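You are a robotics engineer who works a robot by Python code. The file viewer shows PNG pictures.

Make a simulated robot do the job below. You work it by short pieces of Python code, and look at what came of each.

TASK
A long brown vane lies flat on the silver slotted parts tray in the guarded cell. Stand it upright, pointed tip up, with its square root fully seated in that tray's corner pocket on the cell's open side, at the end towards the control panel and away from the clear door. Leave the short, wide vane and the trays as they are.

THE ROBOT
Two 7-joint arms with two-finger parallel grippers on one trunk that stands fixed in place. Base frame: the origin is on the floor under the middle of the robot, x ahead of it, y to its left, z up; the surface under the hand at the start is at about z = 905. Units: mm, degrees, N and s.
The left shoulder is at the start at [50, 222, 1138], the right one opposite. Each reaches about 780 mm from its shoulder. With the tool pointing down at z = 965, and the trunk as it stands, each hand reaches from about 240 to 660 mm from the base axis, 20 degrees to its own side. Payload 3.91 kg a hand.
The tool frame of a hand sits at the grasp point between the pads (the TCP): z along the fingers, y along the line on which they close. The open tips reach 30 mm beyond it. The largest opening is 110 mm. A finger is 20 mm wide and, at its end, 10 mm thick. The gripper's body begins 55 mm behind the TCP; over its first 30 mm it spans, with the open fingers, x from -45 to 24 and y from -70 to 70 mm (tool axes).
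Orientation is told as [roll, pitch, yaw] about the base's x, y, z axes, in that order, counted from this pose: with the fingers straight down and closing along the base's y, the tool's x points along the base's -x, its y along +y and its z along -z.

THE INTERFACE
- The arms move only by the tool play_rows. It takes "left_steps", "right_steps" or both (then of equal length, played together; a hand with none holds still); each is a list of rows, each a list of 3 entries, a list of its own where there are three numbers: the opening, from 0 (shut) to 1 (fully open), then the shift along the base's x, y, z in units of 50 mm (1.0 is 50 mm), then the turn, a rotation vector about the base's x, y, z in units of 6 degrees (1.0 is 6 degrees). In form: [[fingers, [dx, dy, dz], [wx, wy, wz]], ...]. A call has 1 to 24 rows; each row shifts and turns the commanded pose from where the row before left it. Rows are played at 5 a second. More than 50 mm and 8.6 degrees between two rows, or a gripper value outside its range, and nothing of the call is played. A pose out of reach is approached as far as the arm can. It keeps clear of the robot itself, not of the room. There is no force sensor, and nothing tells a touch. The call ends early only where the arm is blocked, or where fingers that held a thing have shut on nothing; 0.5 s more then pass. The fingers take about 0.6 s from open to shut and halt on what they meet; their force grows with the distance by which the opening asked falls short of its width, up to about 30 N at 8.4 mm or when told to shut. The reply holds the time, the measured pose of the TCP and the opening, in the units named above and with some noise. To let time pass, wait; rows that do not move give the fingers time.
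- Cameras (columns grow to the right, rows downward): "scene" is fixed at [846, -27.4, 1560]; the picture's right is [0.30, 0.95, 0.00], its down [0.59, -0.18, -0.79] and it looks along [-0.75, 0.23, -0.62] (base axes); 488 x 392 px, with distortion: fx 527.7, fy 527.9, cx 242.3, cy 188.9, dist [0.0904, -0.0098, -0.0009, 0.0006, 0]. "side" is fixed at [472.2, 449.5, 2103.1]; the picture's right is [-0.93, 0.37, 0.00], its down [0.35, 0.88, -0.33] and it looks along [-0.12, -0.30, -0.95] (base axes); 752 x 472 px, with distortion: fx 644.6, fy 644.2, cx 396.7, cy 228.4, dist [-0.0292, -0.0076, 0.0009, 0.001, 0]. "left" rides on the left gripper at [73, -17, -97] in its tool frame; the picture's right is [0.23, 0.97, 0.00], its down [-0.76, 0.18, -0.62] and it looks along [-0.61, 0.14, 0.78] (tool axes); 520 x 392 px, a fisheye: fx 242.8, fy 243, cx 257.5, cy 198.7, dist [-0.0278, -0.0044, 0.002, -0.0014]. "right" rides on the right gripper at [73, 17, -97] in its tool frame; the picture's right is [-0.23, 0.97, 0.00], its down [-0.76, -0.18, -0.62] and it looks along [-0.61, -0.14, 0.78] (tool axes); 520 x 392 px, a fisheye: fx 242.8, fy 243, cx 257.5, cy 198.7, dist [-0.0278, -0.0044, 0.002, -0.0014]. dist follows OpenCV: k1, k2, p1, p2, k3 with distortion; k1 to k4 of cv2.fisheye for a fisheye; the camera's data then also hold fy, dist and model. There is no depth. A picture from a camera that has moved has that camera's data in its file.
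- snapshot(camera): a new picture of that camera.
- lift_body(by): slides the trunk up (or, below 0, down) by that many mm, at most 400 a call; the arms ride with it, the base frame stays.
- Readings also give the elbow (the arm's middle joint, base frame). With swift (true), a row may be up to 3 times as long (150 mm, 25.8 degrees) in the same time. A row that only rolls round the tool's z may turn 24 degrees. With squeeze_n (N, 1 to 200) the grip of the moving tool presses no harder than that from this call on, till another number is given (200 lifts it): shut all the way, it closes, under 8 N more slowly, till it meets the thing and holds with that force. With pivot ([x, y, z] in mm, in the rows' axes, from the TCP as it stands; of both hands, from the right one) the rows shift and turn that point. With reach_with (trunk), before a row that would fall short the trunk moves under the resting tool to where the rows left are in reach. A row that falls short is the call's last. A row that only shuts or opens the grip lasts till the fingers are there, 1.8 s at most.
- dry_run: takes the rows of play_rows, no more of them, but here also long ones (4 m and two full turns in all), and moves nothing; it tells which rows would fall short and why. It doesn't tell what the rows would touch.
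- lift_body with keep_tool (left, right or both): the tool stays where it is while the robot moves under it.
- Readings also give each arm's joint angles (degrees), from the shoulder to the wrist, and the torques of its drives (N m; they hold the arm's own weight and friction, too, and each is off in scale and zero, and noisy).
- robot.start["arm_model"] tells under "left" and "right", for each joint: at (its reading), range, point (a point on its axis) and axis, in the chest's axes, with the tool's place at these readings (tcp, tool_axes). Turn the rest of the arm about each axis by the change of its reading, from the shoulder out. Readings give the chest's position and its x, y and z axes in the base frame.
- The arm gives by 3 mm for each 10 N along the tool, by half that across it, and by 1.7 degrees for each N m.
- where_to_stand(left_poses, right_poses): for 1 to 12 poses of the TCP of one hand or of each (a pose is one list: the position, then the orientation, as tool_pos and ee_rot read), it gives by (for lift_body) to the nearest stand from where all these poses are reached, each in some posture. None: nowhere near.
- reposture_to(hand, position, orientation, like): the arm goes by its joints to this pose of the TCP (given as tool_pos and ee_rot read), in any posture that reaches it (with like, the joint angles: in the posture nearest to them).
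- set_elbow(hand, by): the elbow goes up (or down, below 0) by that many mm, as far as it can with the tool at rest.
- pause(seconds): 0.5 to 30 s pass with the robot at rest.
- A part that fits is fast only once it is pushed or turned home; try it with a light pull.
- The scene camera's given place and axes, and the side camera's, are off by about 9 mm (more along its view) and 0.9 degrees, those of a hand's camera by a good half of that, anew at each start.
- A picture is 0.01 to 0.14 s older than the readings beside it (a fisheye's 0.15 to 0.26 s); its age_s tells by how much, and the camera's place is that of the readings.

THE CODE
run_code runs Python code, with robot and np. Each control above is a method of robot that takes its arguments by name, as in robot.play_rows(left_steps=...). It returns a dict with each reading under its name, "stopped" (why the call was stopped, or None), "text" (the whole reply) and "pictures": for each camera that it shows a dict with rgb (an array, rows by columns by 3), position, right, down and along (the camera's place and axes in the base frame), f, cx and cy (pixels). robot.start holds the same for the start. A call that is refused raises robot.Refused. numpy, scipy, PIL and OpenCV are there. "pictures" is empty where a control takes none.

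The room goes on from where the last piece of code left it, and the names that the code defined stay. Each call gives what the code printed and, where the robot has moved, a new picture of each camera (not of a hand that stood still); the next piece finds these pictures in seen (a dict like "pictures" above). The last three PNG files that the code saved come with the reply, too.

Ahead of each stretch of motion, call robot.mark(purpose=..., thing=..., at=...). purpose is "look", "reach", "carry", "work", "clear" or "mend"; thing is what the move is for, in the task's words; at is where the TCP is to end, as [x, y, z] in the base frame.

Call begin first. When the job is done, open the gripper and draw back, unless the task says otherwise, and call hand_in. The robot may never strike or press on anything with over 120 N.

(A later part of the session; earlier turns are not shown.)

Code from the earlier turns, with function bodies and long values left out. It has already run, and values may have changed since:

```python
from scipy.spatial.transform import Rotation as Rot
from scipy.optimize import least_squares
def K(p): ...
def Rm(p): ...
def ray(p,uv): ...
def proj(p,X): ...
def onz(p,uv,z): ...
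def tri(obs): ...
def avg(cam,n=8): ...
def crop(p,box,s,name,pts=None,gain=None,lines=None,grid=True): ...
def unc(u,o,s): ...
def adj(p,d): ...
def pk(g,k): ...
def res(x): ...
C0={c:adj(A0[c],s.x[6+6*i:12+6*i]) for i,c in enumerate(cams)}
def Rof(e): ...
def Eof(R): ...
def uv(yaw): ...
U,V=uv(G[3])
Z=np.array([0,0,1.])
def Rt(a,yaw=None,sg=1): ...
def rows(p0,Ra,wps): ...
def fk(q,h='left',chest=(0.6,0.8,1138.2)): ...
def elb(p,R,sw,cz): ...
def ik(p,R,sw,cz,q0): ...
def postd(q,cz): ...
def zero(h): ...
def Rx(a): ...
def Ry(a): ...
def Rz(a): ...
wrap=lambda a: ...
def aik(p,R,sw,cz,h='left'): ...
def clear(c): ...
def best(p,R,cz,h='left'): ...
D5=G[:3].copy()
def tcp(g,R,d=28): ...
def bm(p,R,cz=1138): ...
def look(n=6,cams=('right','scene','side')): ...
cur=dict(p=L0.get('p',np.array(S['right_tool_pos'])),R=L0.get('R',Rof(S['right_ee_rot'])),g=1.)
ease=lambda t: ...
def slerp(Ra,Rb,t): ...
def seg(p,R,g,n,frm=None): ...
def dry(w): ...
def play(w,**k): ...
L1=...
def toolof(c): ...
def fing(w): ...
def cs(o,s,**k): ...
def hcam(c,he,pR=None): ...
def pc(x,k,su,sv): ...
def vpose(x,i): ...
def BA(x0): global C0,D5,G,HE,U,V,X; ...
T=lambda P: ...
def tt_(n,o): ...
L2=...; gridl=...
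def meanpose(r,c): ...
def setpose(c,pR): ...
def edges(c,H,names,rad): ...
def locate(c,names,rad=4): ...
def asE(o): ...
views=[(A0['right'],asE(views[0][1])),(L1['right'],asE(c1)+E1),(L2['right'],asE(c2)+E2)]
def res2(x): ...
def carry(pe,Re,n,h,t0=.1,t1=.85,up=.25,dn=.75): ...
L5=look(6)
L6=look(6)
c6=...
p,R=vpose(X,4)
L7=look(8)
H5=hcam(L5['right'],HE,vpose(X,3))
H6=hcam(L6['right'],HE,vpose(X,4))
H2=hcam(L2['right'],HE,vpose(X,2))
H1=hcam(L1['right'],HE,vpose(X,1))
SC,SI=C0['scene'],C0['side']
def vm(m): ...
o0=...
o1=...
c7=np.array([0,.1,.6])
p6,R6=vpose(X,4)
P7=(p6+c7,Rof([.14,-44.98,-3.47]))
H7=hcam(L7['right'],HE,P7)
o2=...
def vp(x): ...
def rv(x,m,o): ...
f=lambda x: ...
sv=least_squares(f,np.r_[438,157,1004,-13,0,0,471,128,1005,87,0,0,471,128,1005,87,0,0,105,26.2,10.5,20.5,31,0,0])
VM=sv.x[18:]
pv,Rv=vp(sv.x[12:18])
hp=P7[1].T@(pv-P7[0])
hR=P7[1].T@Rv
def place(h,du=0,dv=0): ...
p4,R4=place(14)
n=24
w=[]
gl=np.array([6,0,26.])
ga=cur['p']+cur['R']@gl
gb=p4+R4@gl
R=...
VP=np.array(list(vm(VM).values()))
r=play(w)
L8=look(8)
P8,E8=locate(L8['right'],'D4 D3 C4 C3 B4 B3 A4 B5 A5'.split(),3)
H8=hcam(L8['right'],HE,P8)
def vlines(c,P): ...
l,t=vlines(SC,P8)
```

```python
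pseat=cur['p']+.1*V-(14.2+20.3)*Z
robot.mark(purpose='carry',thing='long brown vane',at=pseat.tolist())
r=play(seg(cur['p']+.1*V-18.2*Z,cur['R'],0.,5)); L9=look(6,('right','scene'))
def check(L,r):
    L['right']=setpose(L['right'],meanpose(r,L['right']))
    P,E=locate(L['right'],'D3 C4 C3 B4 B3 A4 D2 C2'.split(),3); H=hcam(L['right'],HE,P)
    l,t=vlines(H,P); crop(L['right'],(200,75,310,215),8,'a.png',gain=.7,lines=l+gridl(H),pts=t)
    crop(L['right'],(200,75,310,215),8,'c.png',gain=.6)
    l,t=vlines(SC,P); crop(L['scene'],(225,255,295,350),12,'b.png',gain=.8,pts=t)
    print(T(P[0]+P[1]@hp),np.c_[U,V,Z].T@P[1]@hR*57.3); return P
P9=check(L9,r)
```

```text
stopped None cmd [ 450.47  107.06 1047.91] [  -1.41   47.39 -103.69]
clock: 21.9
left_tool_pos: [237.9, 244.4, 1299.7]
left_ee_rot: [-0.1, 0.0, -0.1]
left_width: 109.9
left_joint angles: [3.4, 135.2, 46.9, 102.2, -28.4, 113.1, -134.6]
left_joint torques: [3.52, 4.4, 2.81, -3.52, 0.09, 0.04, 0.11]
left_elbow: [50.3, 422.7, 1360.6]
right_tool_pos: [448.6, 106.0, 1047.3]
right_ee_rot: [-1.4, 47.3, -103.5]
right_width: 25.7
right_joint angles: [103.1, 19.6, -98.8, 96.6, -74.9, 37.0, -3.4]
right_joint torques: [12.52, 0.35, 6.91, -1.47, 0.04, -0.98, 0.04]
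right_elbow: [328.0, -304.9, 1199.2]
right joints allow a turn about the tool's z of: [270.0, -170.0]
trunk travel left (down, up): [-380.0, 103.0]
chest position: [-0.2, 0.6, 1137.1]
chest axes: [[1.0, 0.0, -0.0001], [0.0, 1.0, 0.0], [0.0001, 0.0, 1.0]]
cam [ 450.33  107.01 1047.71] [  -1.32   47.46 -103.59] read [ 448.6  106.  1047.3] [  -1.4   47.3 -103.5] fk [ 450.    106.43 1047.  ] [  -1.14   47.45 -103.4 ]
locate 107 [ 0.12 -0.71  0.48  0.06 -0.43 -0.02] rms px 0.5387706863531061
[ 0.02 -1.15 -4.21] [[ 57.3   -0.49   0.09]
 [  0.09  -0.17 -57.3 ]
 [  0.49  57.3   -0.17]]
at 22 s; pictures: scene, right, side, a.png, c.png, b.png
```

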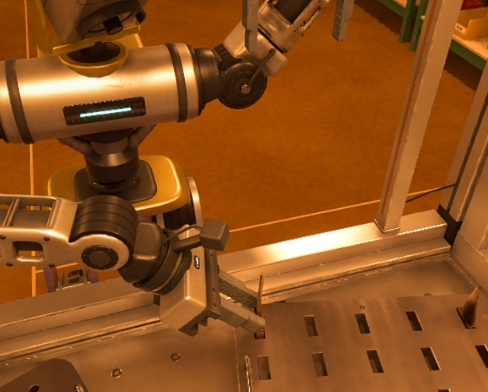

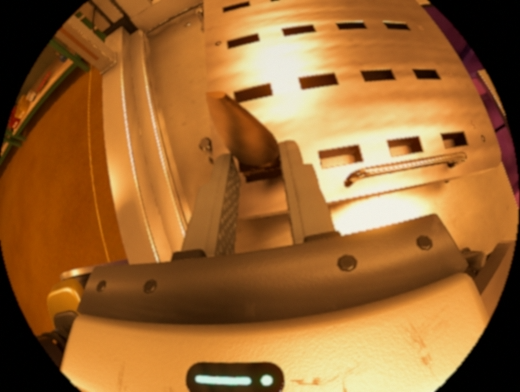

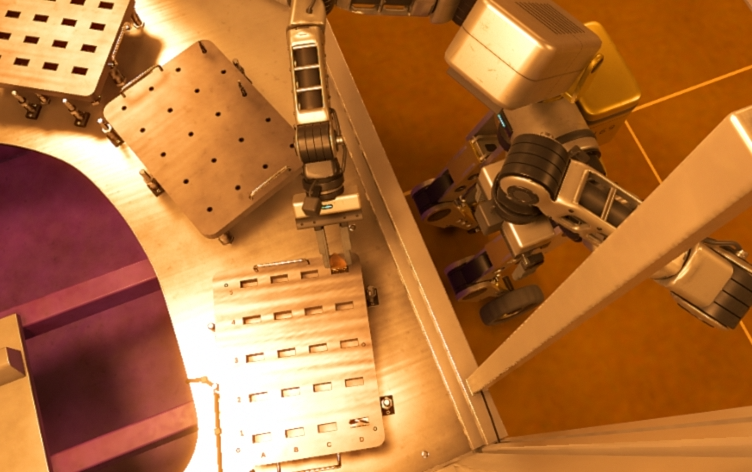

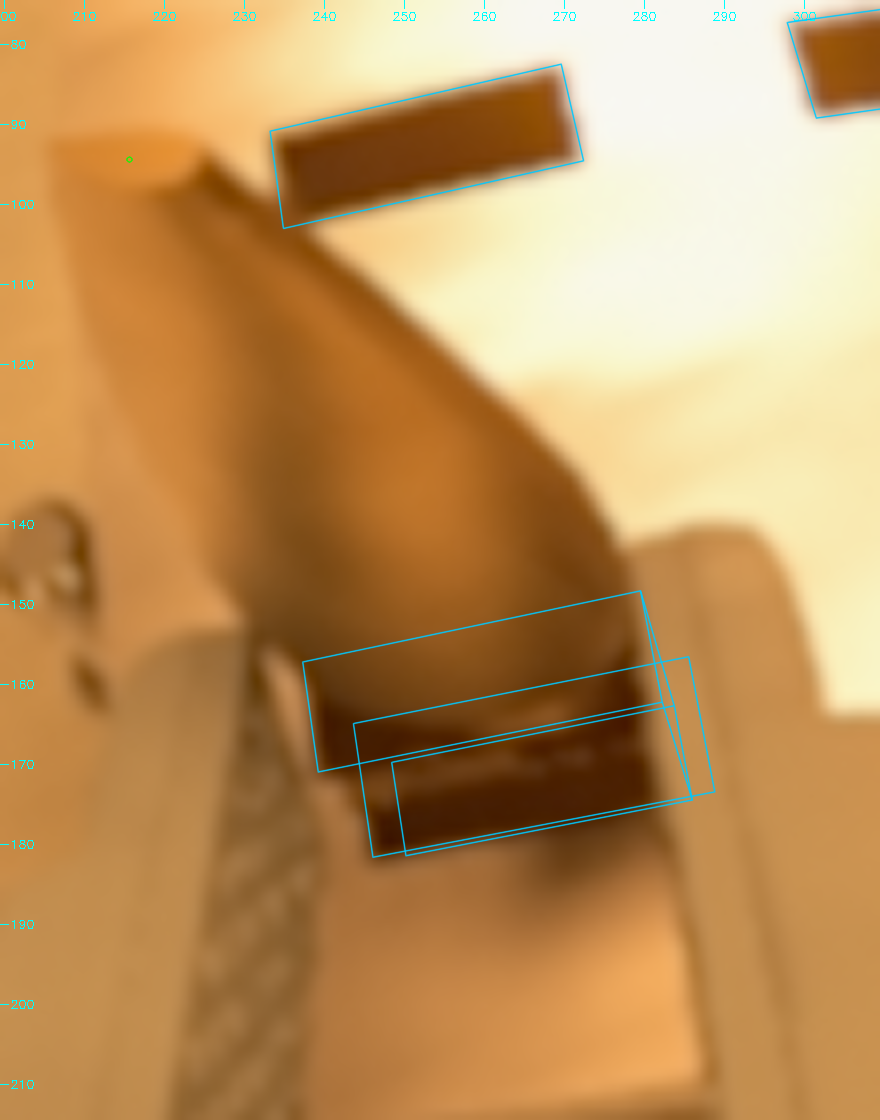

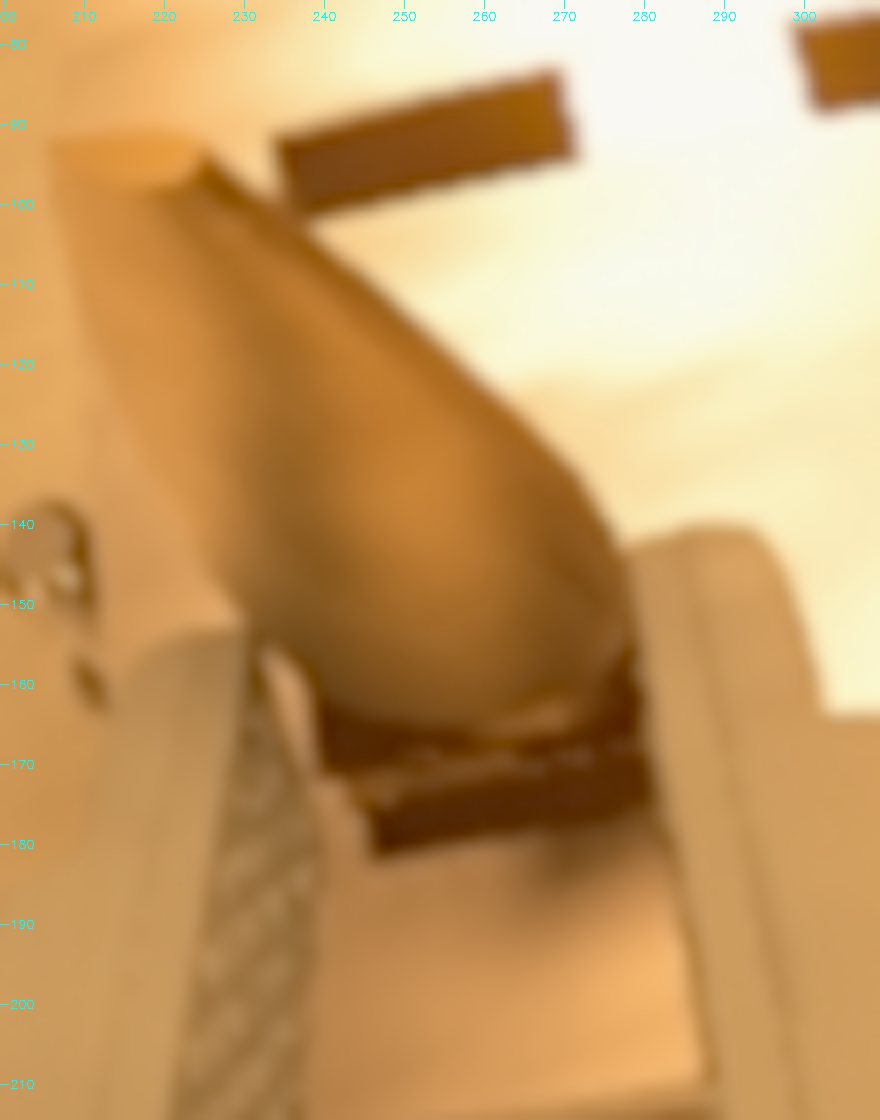

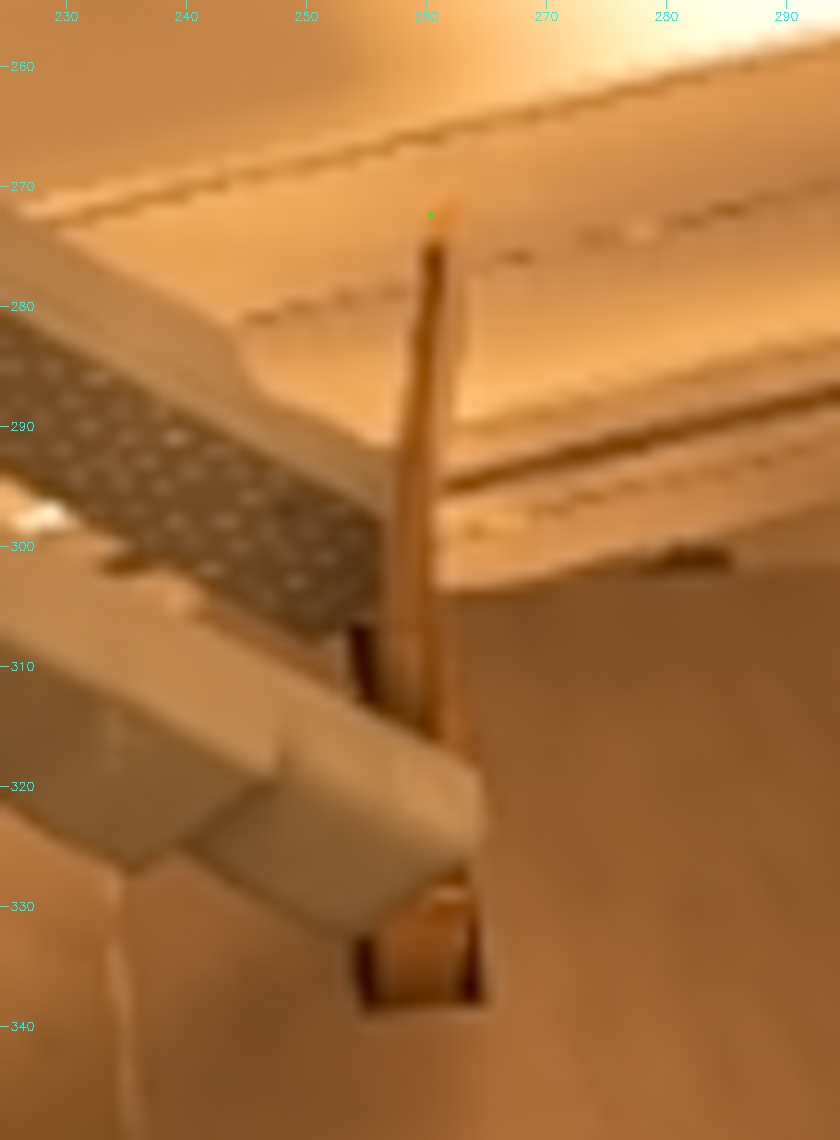

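```python
pseat=cur['p']+.3*V-16.7*Z
robot.mark(purpose='carry',thing='long brown vane',at=pseat.tolist())
r=play(seg(pseat,cur['R'],0.,6)); L10=look(6,('right','scene'))
P10=check(L10,r); print(T(P10[0]+np.array([[10,0,30],[-10,0,30]])@P10[1].T))
```

```text
stopped None cmd [ 450.54  107.35 1031.21] [  -1.41   47.39 -103.69]
clock: 23.5
left_tool_pos: [237.6, 244.4, 1299.7]
left_ee_rot: [-0.1, 0.0, -0.1]
left_width: 109.9
left_joint angles: [3.4, 135.2, 46.9, 102.2, -28.4, 113.0, -134.6]
left_joint torques: [3.6, 3.98, 2.85, -3.42, 0.1, 0.04, 0.1]
left_elbow: [50.3, 422.7, 1360.6]
right_tool_pos: [449.8, 107.6, 1033.4]
right_ee_rot: [-1.2, 47.8, -103.7]
right_width: 25.7
right_joint angles: [101.8, 19.6, -100.0, 97.1, -76.7, 35.1, -2.8]
right_joint torques: [10.9, -0.52, 5.05, -1.86, 0.05, -0.07, -0.11]
right_elbow: [329.4, -305.0, 1193.8]
right joints allow a turn about the tool's z of: [270.0, -170.0]
trunk travel left (down, up): [-380.0, 103.0]
chest position: [-0.5, 0.6, 1137.1]
chest axes: [[1.0, 0.0, 0.0002], [0.0, 1.0, 0.0], [-0.0002, 0.0, 1.0]]
cam [ 449.59  106.75 1034.15] [  -1.3    47.82 -103.68] read [ 449.8  107.6 1033.4] [  -1.2   47.8 -103.7] fk [ 449.5   106.8  1032.51] [  -1.25   47.74 -103.53]
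locate 96 [-0.25 -0.67 -0.38  0.12 -0.4   0.04] rms px 0.6022685780225667
[ -0.46  -0.25 -18.89] [[ 57.3   -0.48  -0.02]
 [ -0.02  -0.6  -57.3 ]
 [  0.48  57.29  -0.6 ]]
[[-1.04  5.   21.36]
 [-1.07 -8.38  6.5 ]]
at 24 s; pictures: scene, right, side, a.png, c.png, b.png
```

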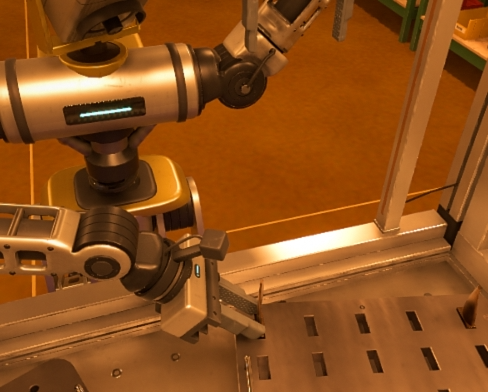

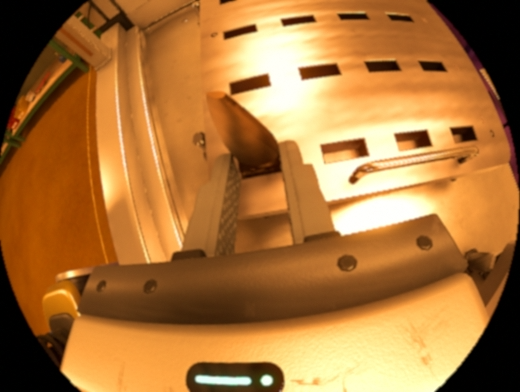

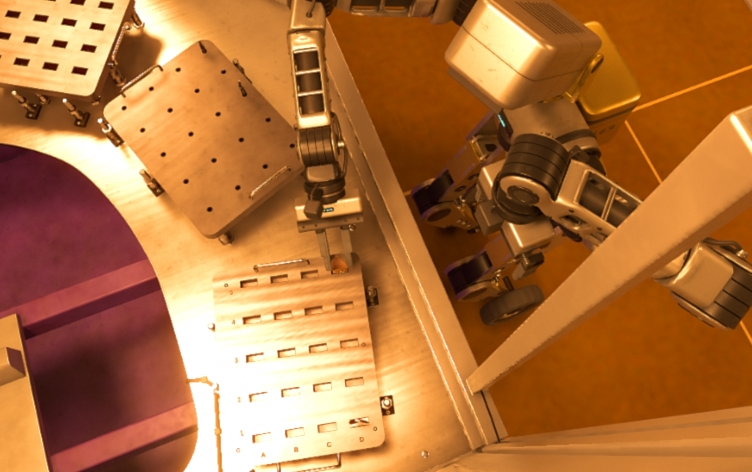

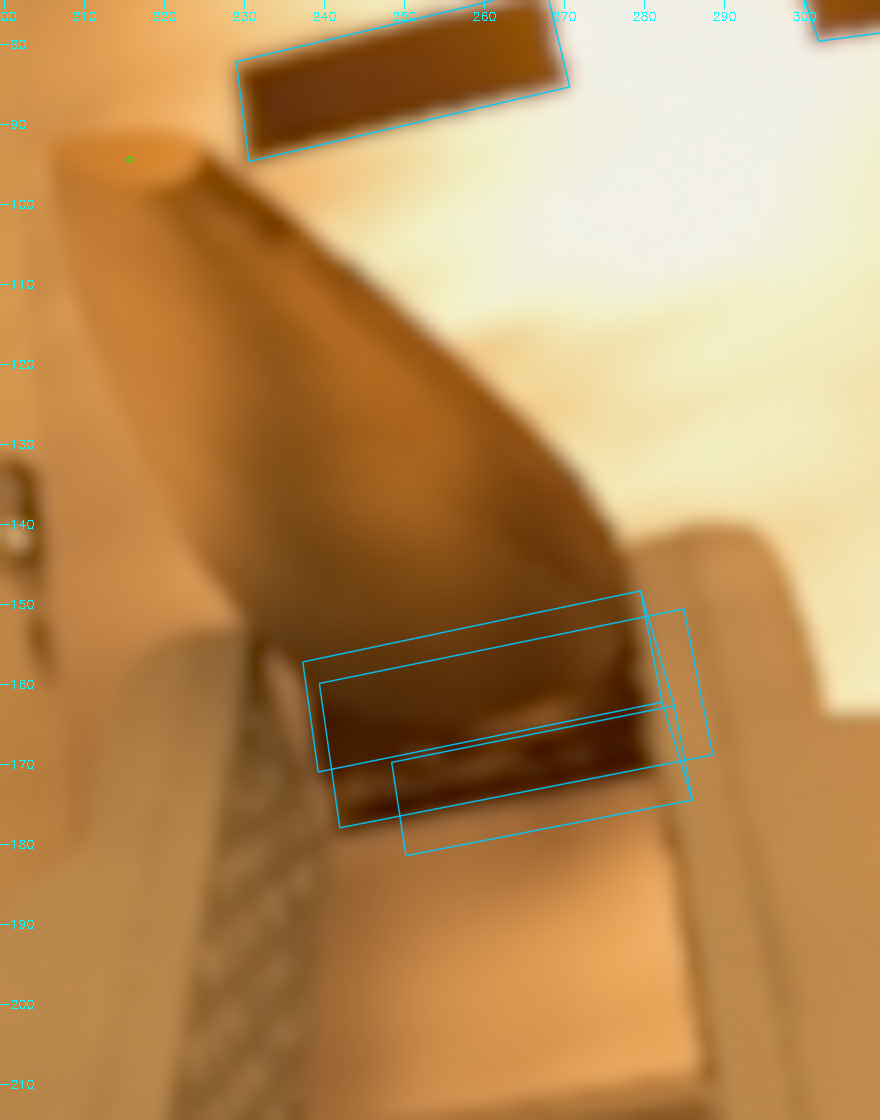

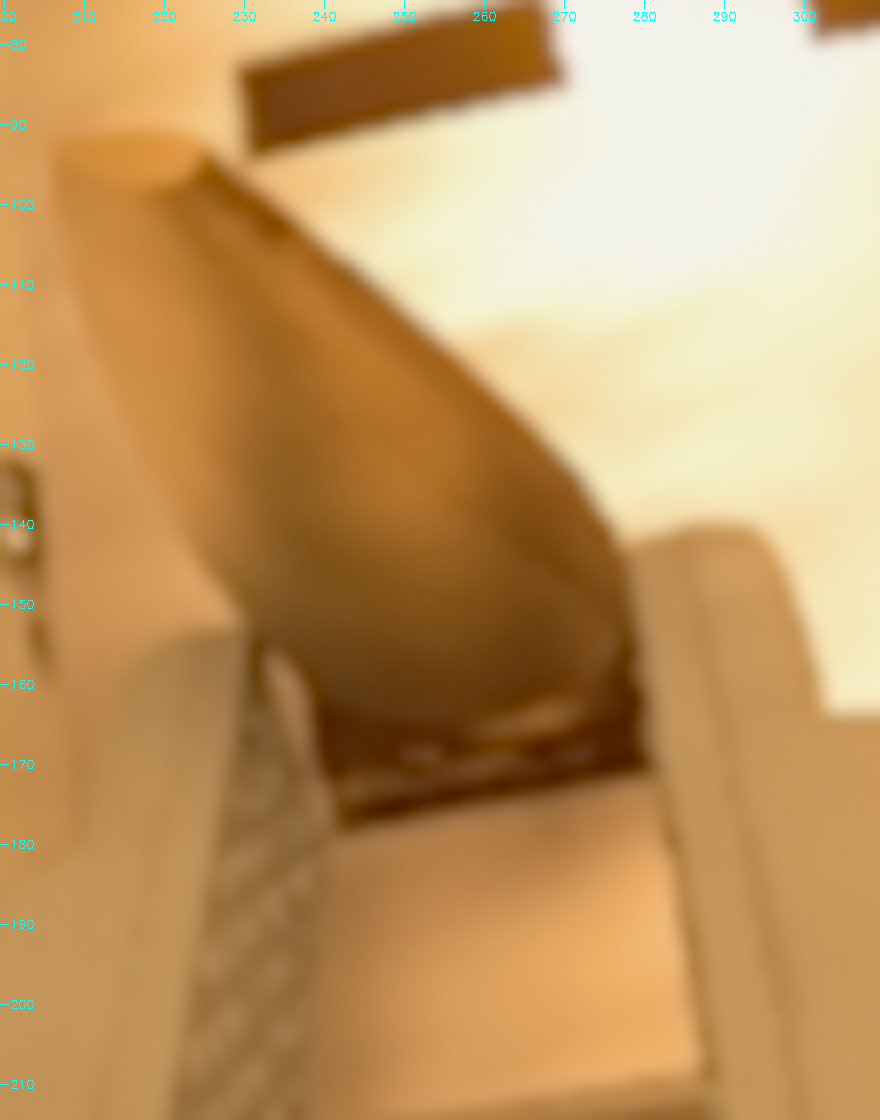

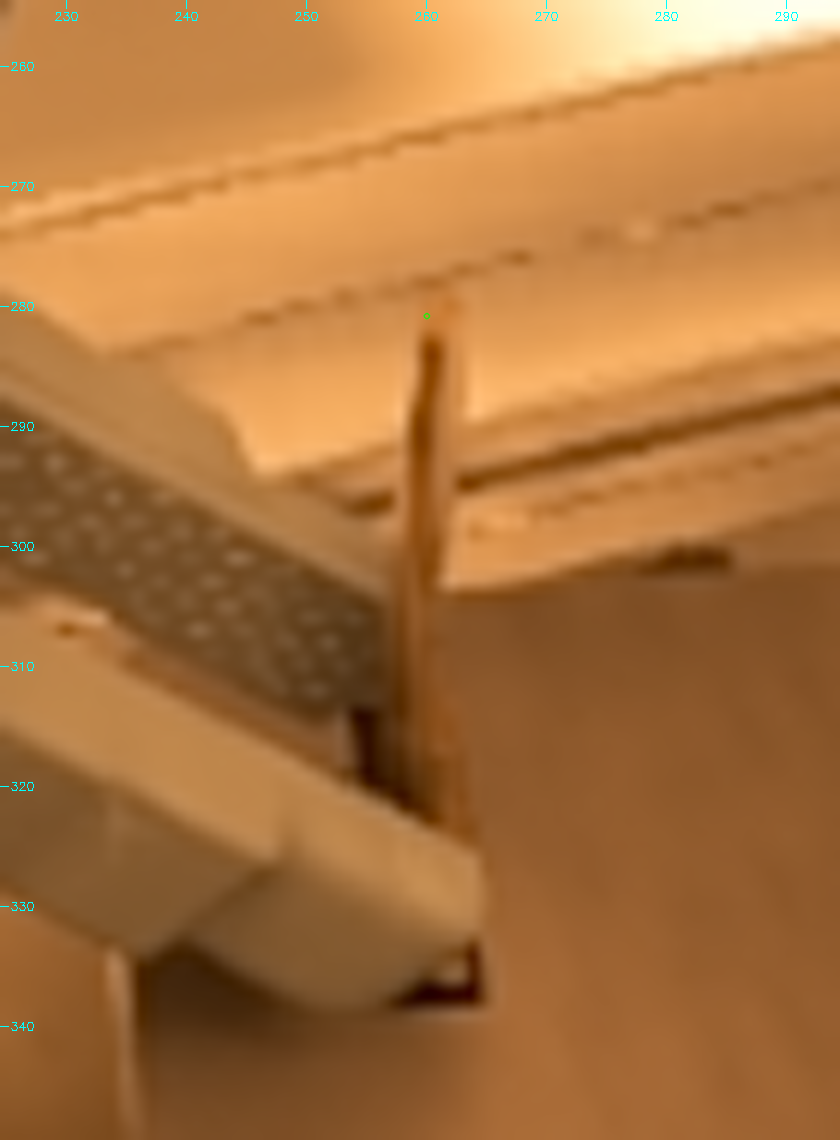

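```python
pe=cur['p']-110*cur['R'][:,2]+45*Z
robot.mark(purpose='clear',thing='long brown vane',at=pe.tolist())
w=[(.4,cur['p'],cur['R'])]; w+=seg(pe,cur['R'],.4,9,frm=w[0])
w=[(g if i<4 else min(1,.4+.12*(i-3)),p,R) for i,(g,p,R) in enumerate(w)]
t=dry(w);print(t)
if 'every row' in t:
    r=play(w); L11=look(6)
    L11['right']=setpose(L11['right'],meanpose(r,L11['right'])); H=hcam(L11['right'],HE)
    ideal=place(-19)
    l,t=vlines(H,ideal); crop(L11['right'],(170,0,330,160),7,'a.png',gain=.8,lines=l,pts=t)
    l,t=vlines(SC,ideal); crop(L11['scene'],(220,260,488,392),6,'b.png',gain=.8,pts=t)
    l,t=vlines(SI,ideal); crop(L11['side'],(200,235,420,472),5,'c.png',pts=t)
```

```text
every row is in reach
stopped None cmd [ 434.     28.08 1150.66] [  -1.41   47.39 -103.69]
clock: 26.2
left_tool_pos: [237.9, 244.4, 1299.7]
left_ee_rot: [-0.1, 0.0, -0.1]
left_width: 109.9
left_joint angles: [3.4, 135.2, 46.9, 102.2, -28.4, 113.1, -134.6]
left_joint torques: [3.62, 4.5, 2.89, -3.49, 0.1, 0.04, 0.11]
left_elbow: [50.3, 422.7, 1360.6]
right_tool_pos: [432.4, 28.3, 1151.6]
right_ee_rot: [-1.8, 47.6, -104.2]
right_width: 109.4
right_joint angles: [110.5, 33.7, -88.6, 102.7, -63.2, 51.3, -8.0]
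right_joint torques: [11.23, -0.64, 5.77, -2.43, 0.16, -0.73, 0.01]
right_elbow: [293.6, -369.6, 1228.5]
right joints allow a turn about the tool's z of: [240.0, -170.0]
trunk travel left (down, up): [-380.0, 103.0]
chest position: [-0.3, 0.6, 1137.1]
chest axes: [[1.0, 0.0, 0.0], [0.0, 1.0, 0.0], [0.0, 0.0, 1.0]]
cam [ 433.23   27.42 1150.78] [  -1.71   47.66 -104.18] read [ 432.4   28.3 1151.6] [  -1.8   47.6 -104.2] fk [ 432.43   28.4  1149.85] [  -1.79   47.65 -104.15]
at 26 s; pictures: scene, right, side, a.png, b.png, c.png
```

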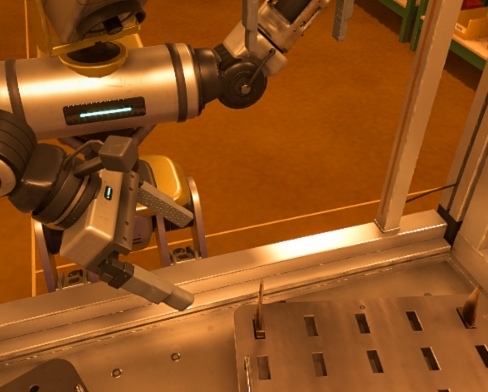

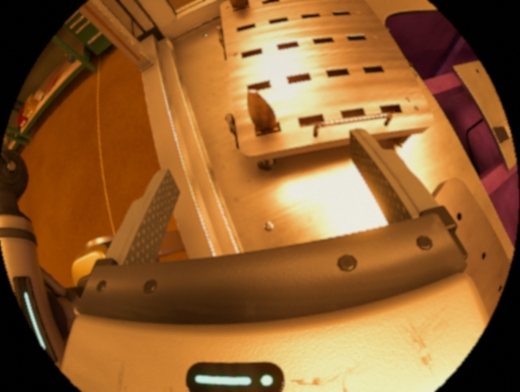

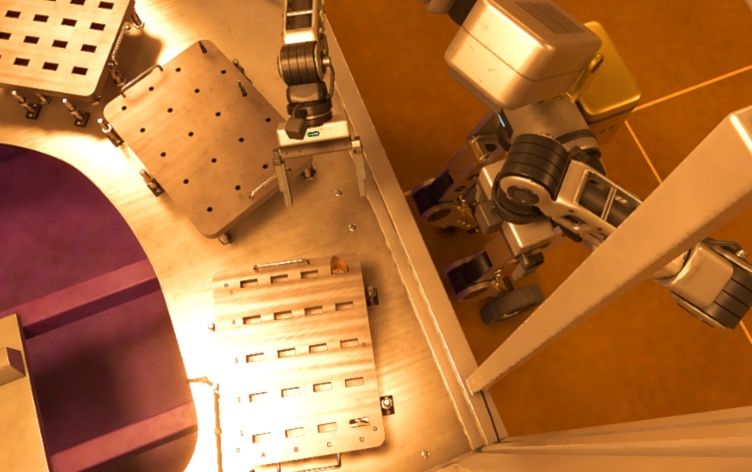

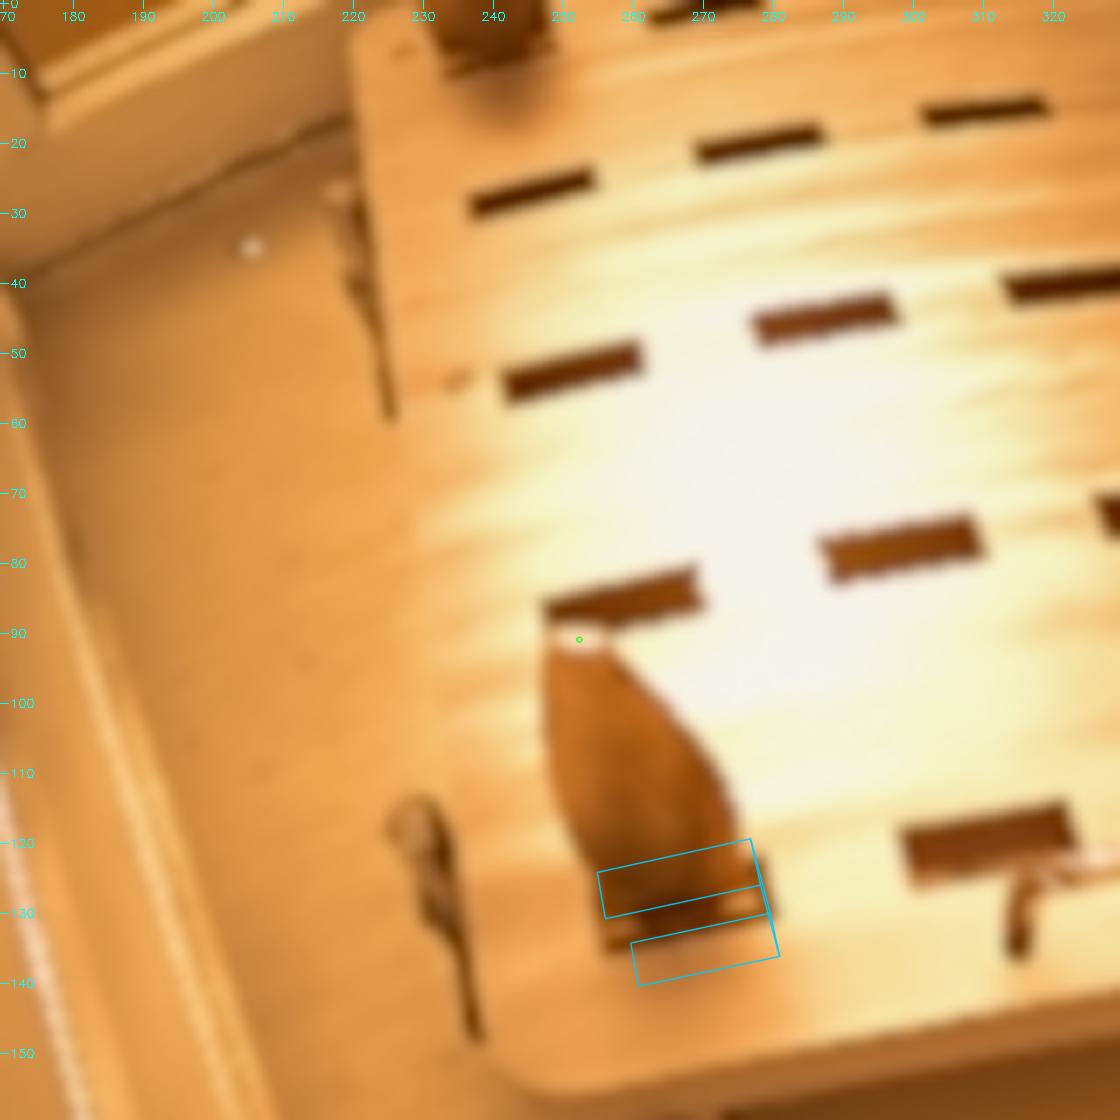

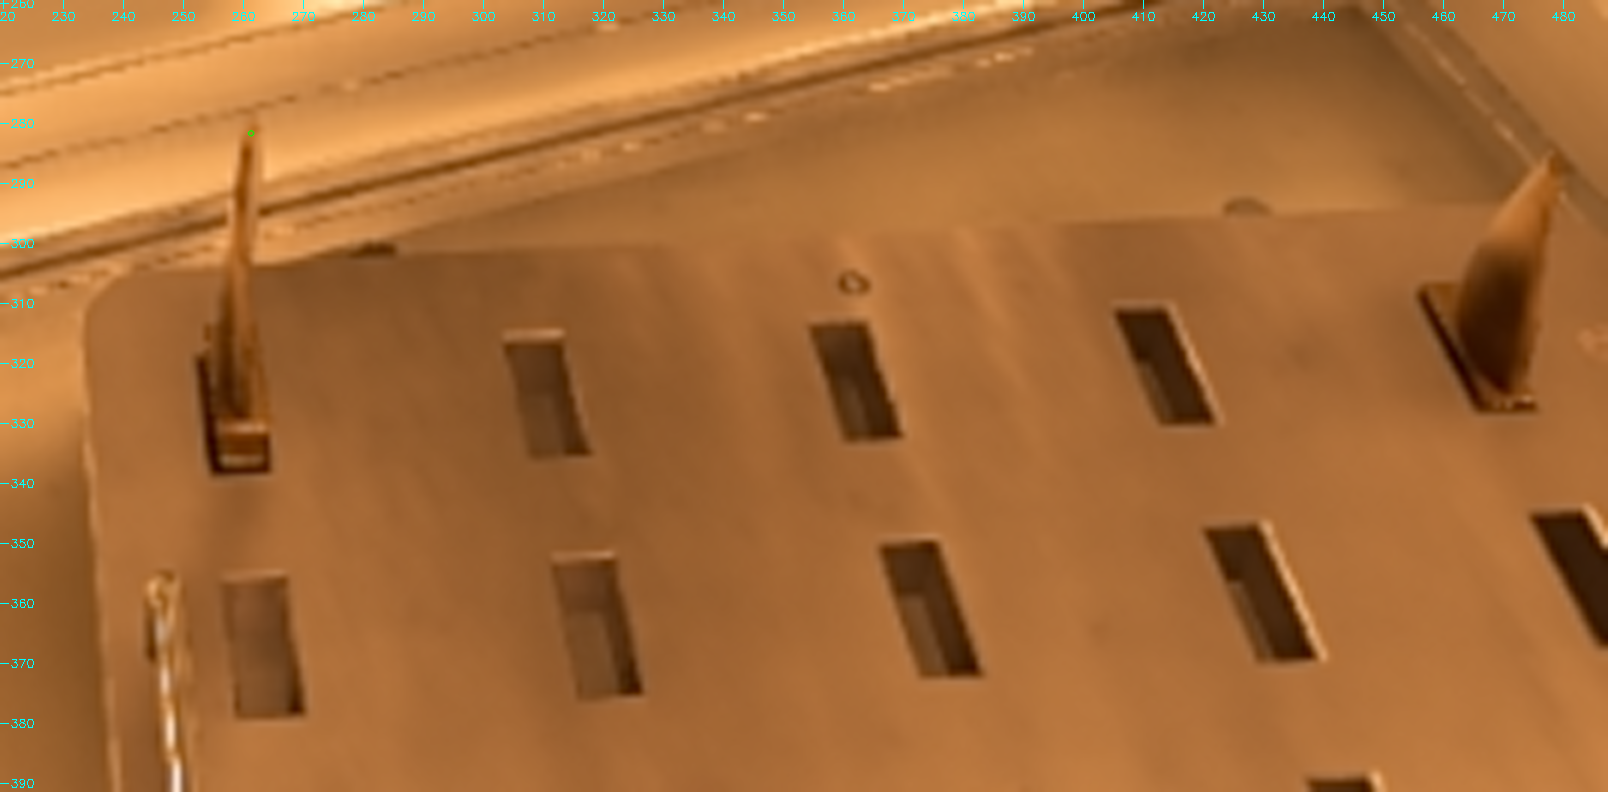

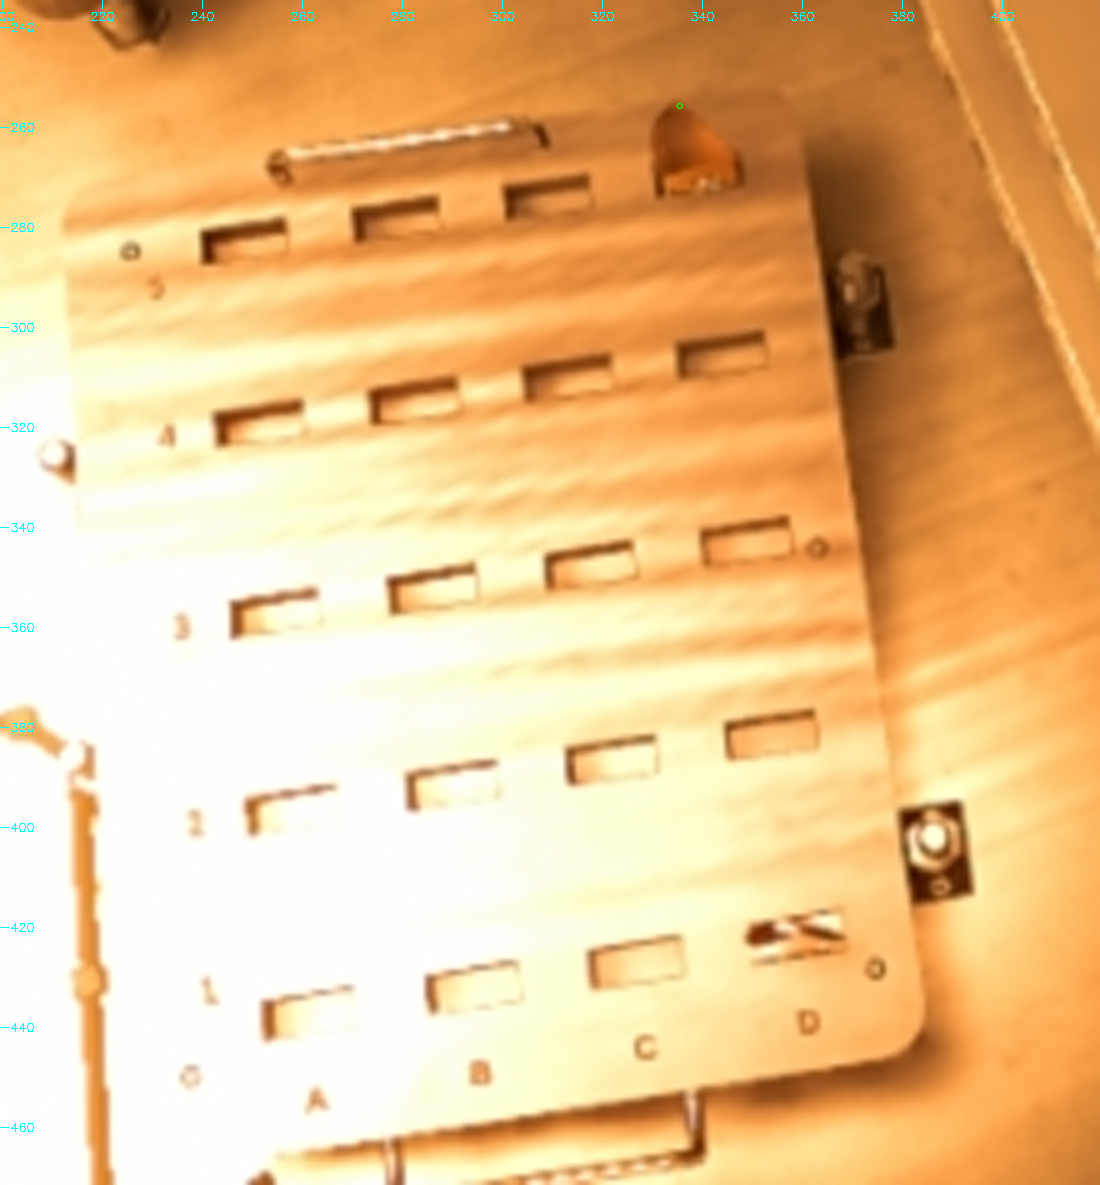

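Request:
hand_in()

```text
Handed in.
```

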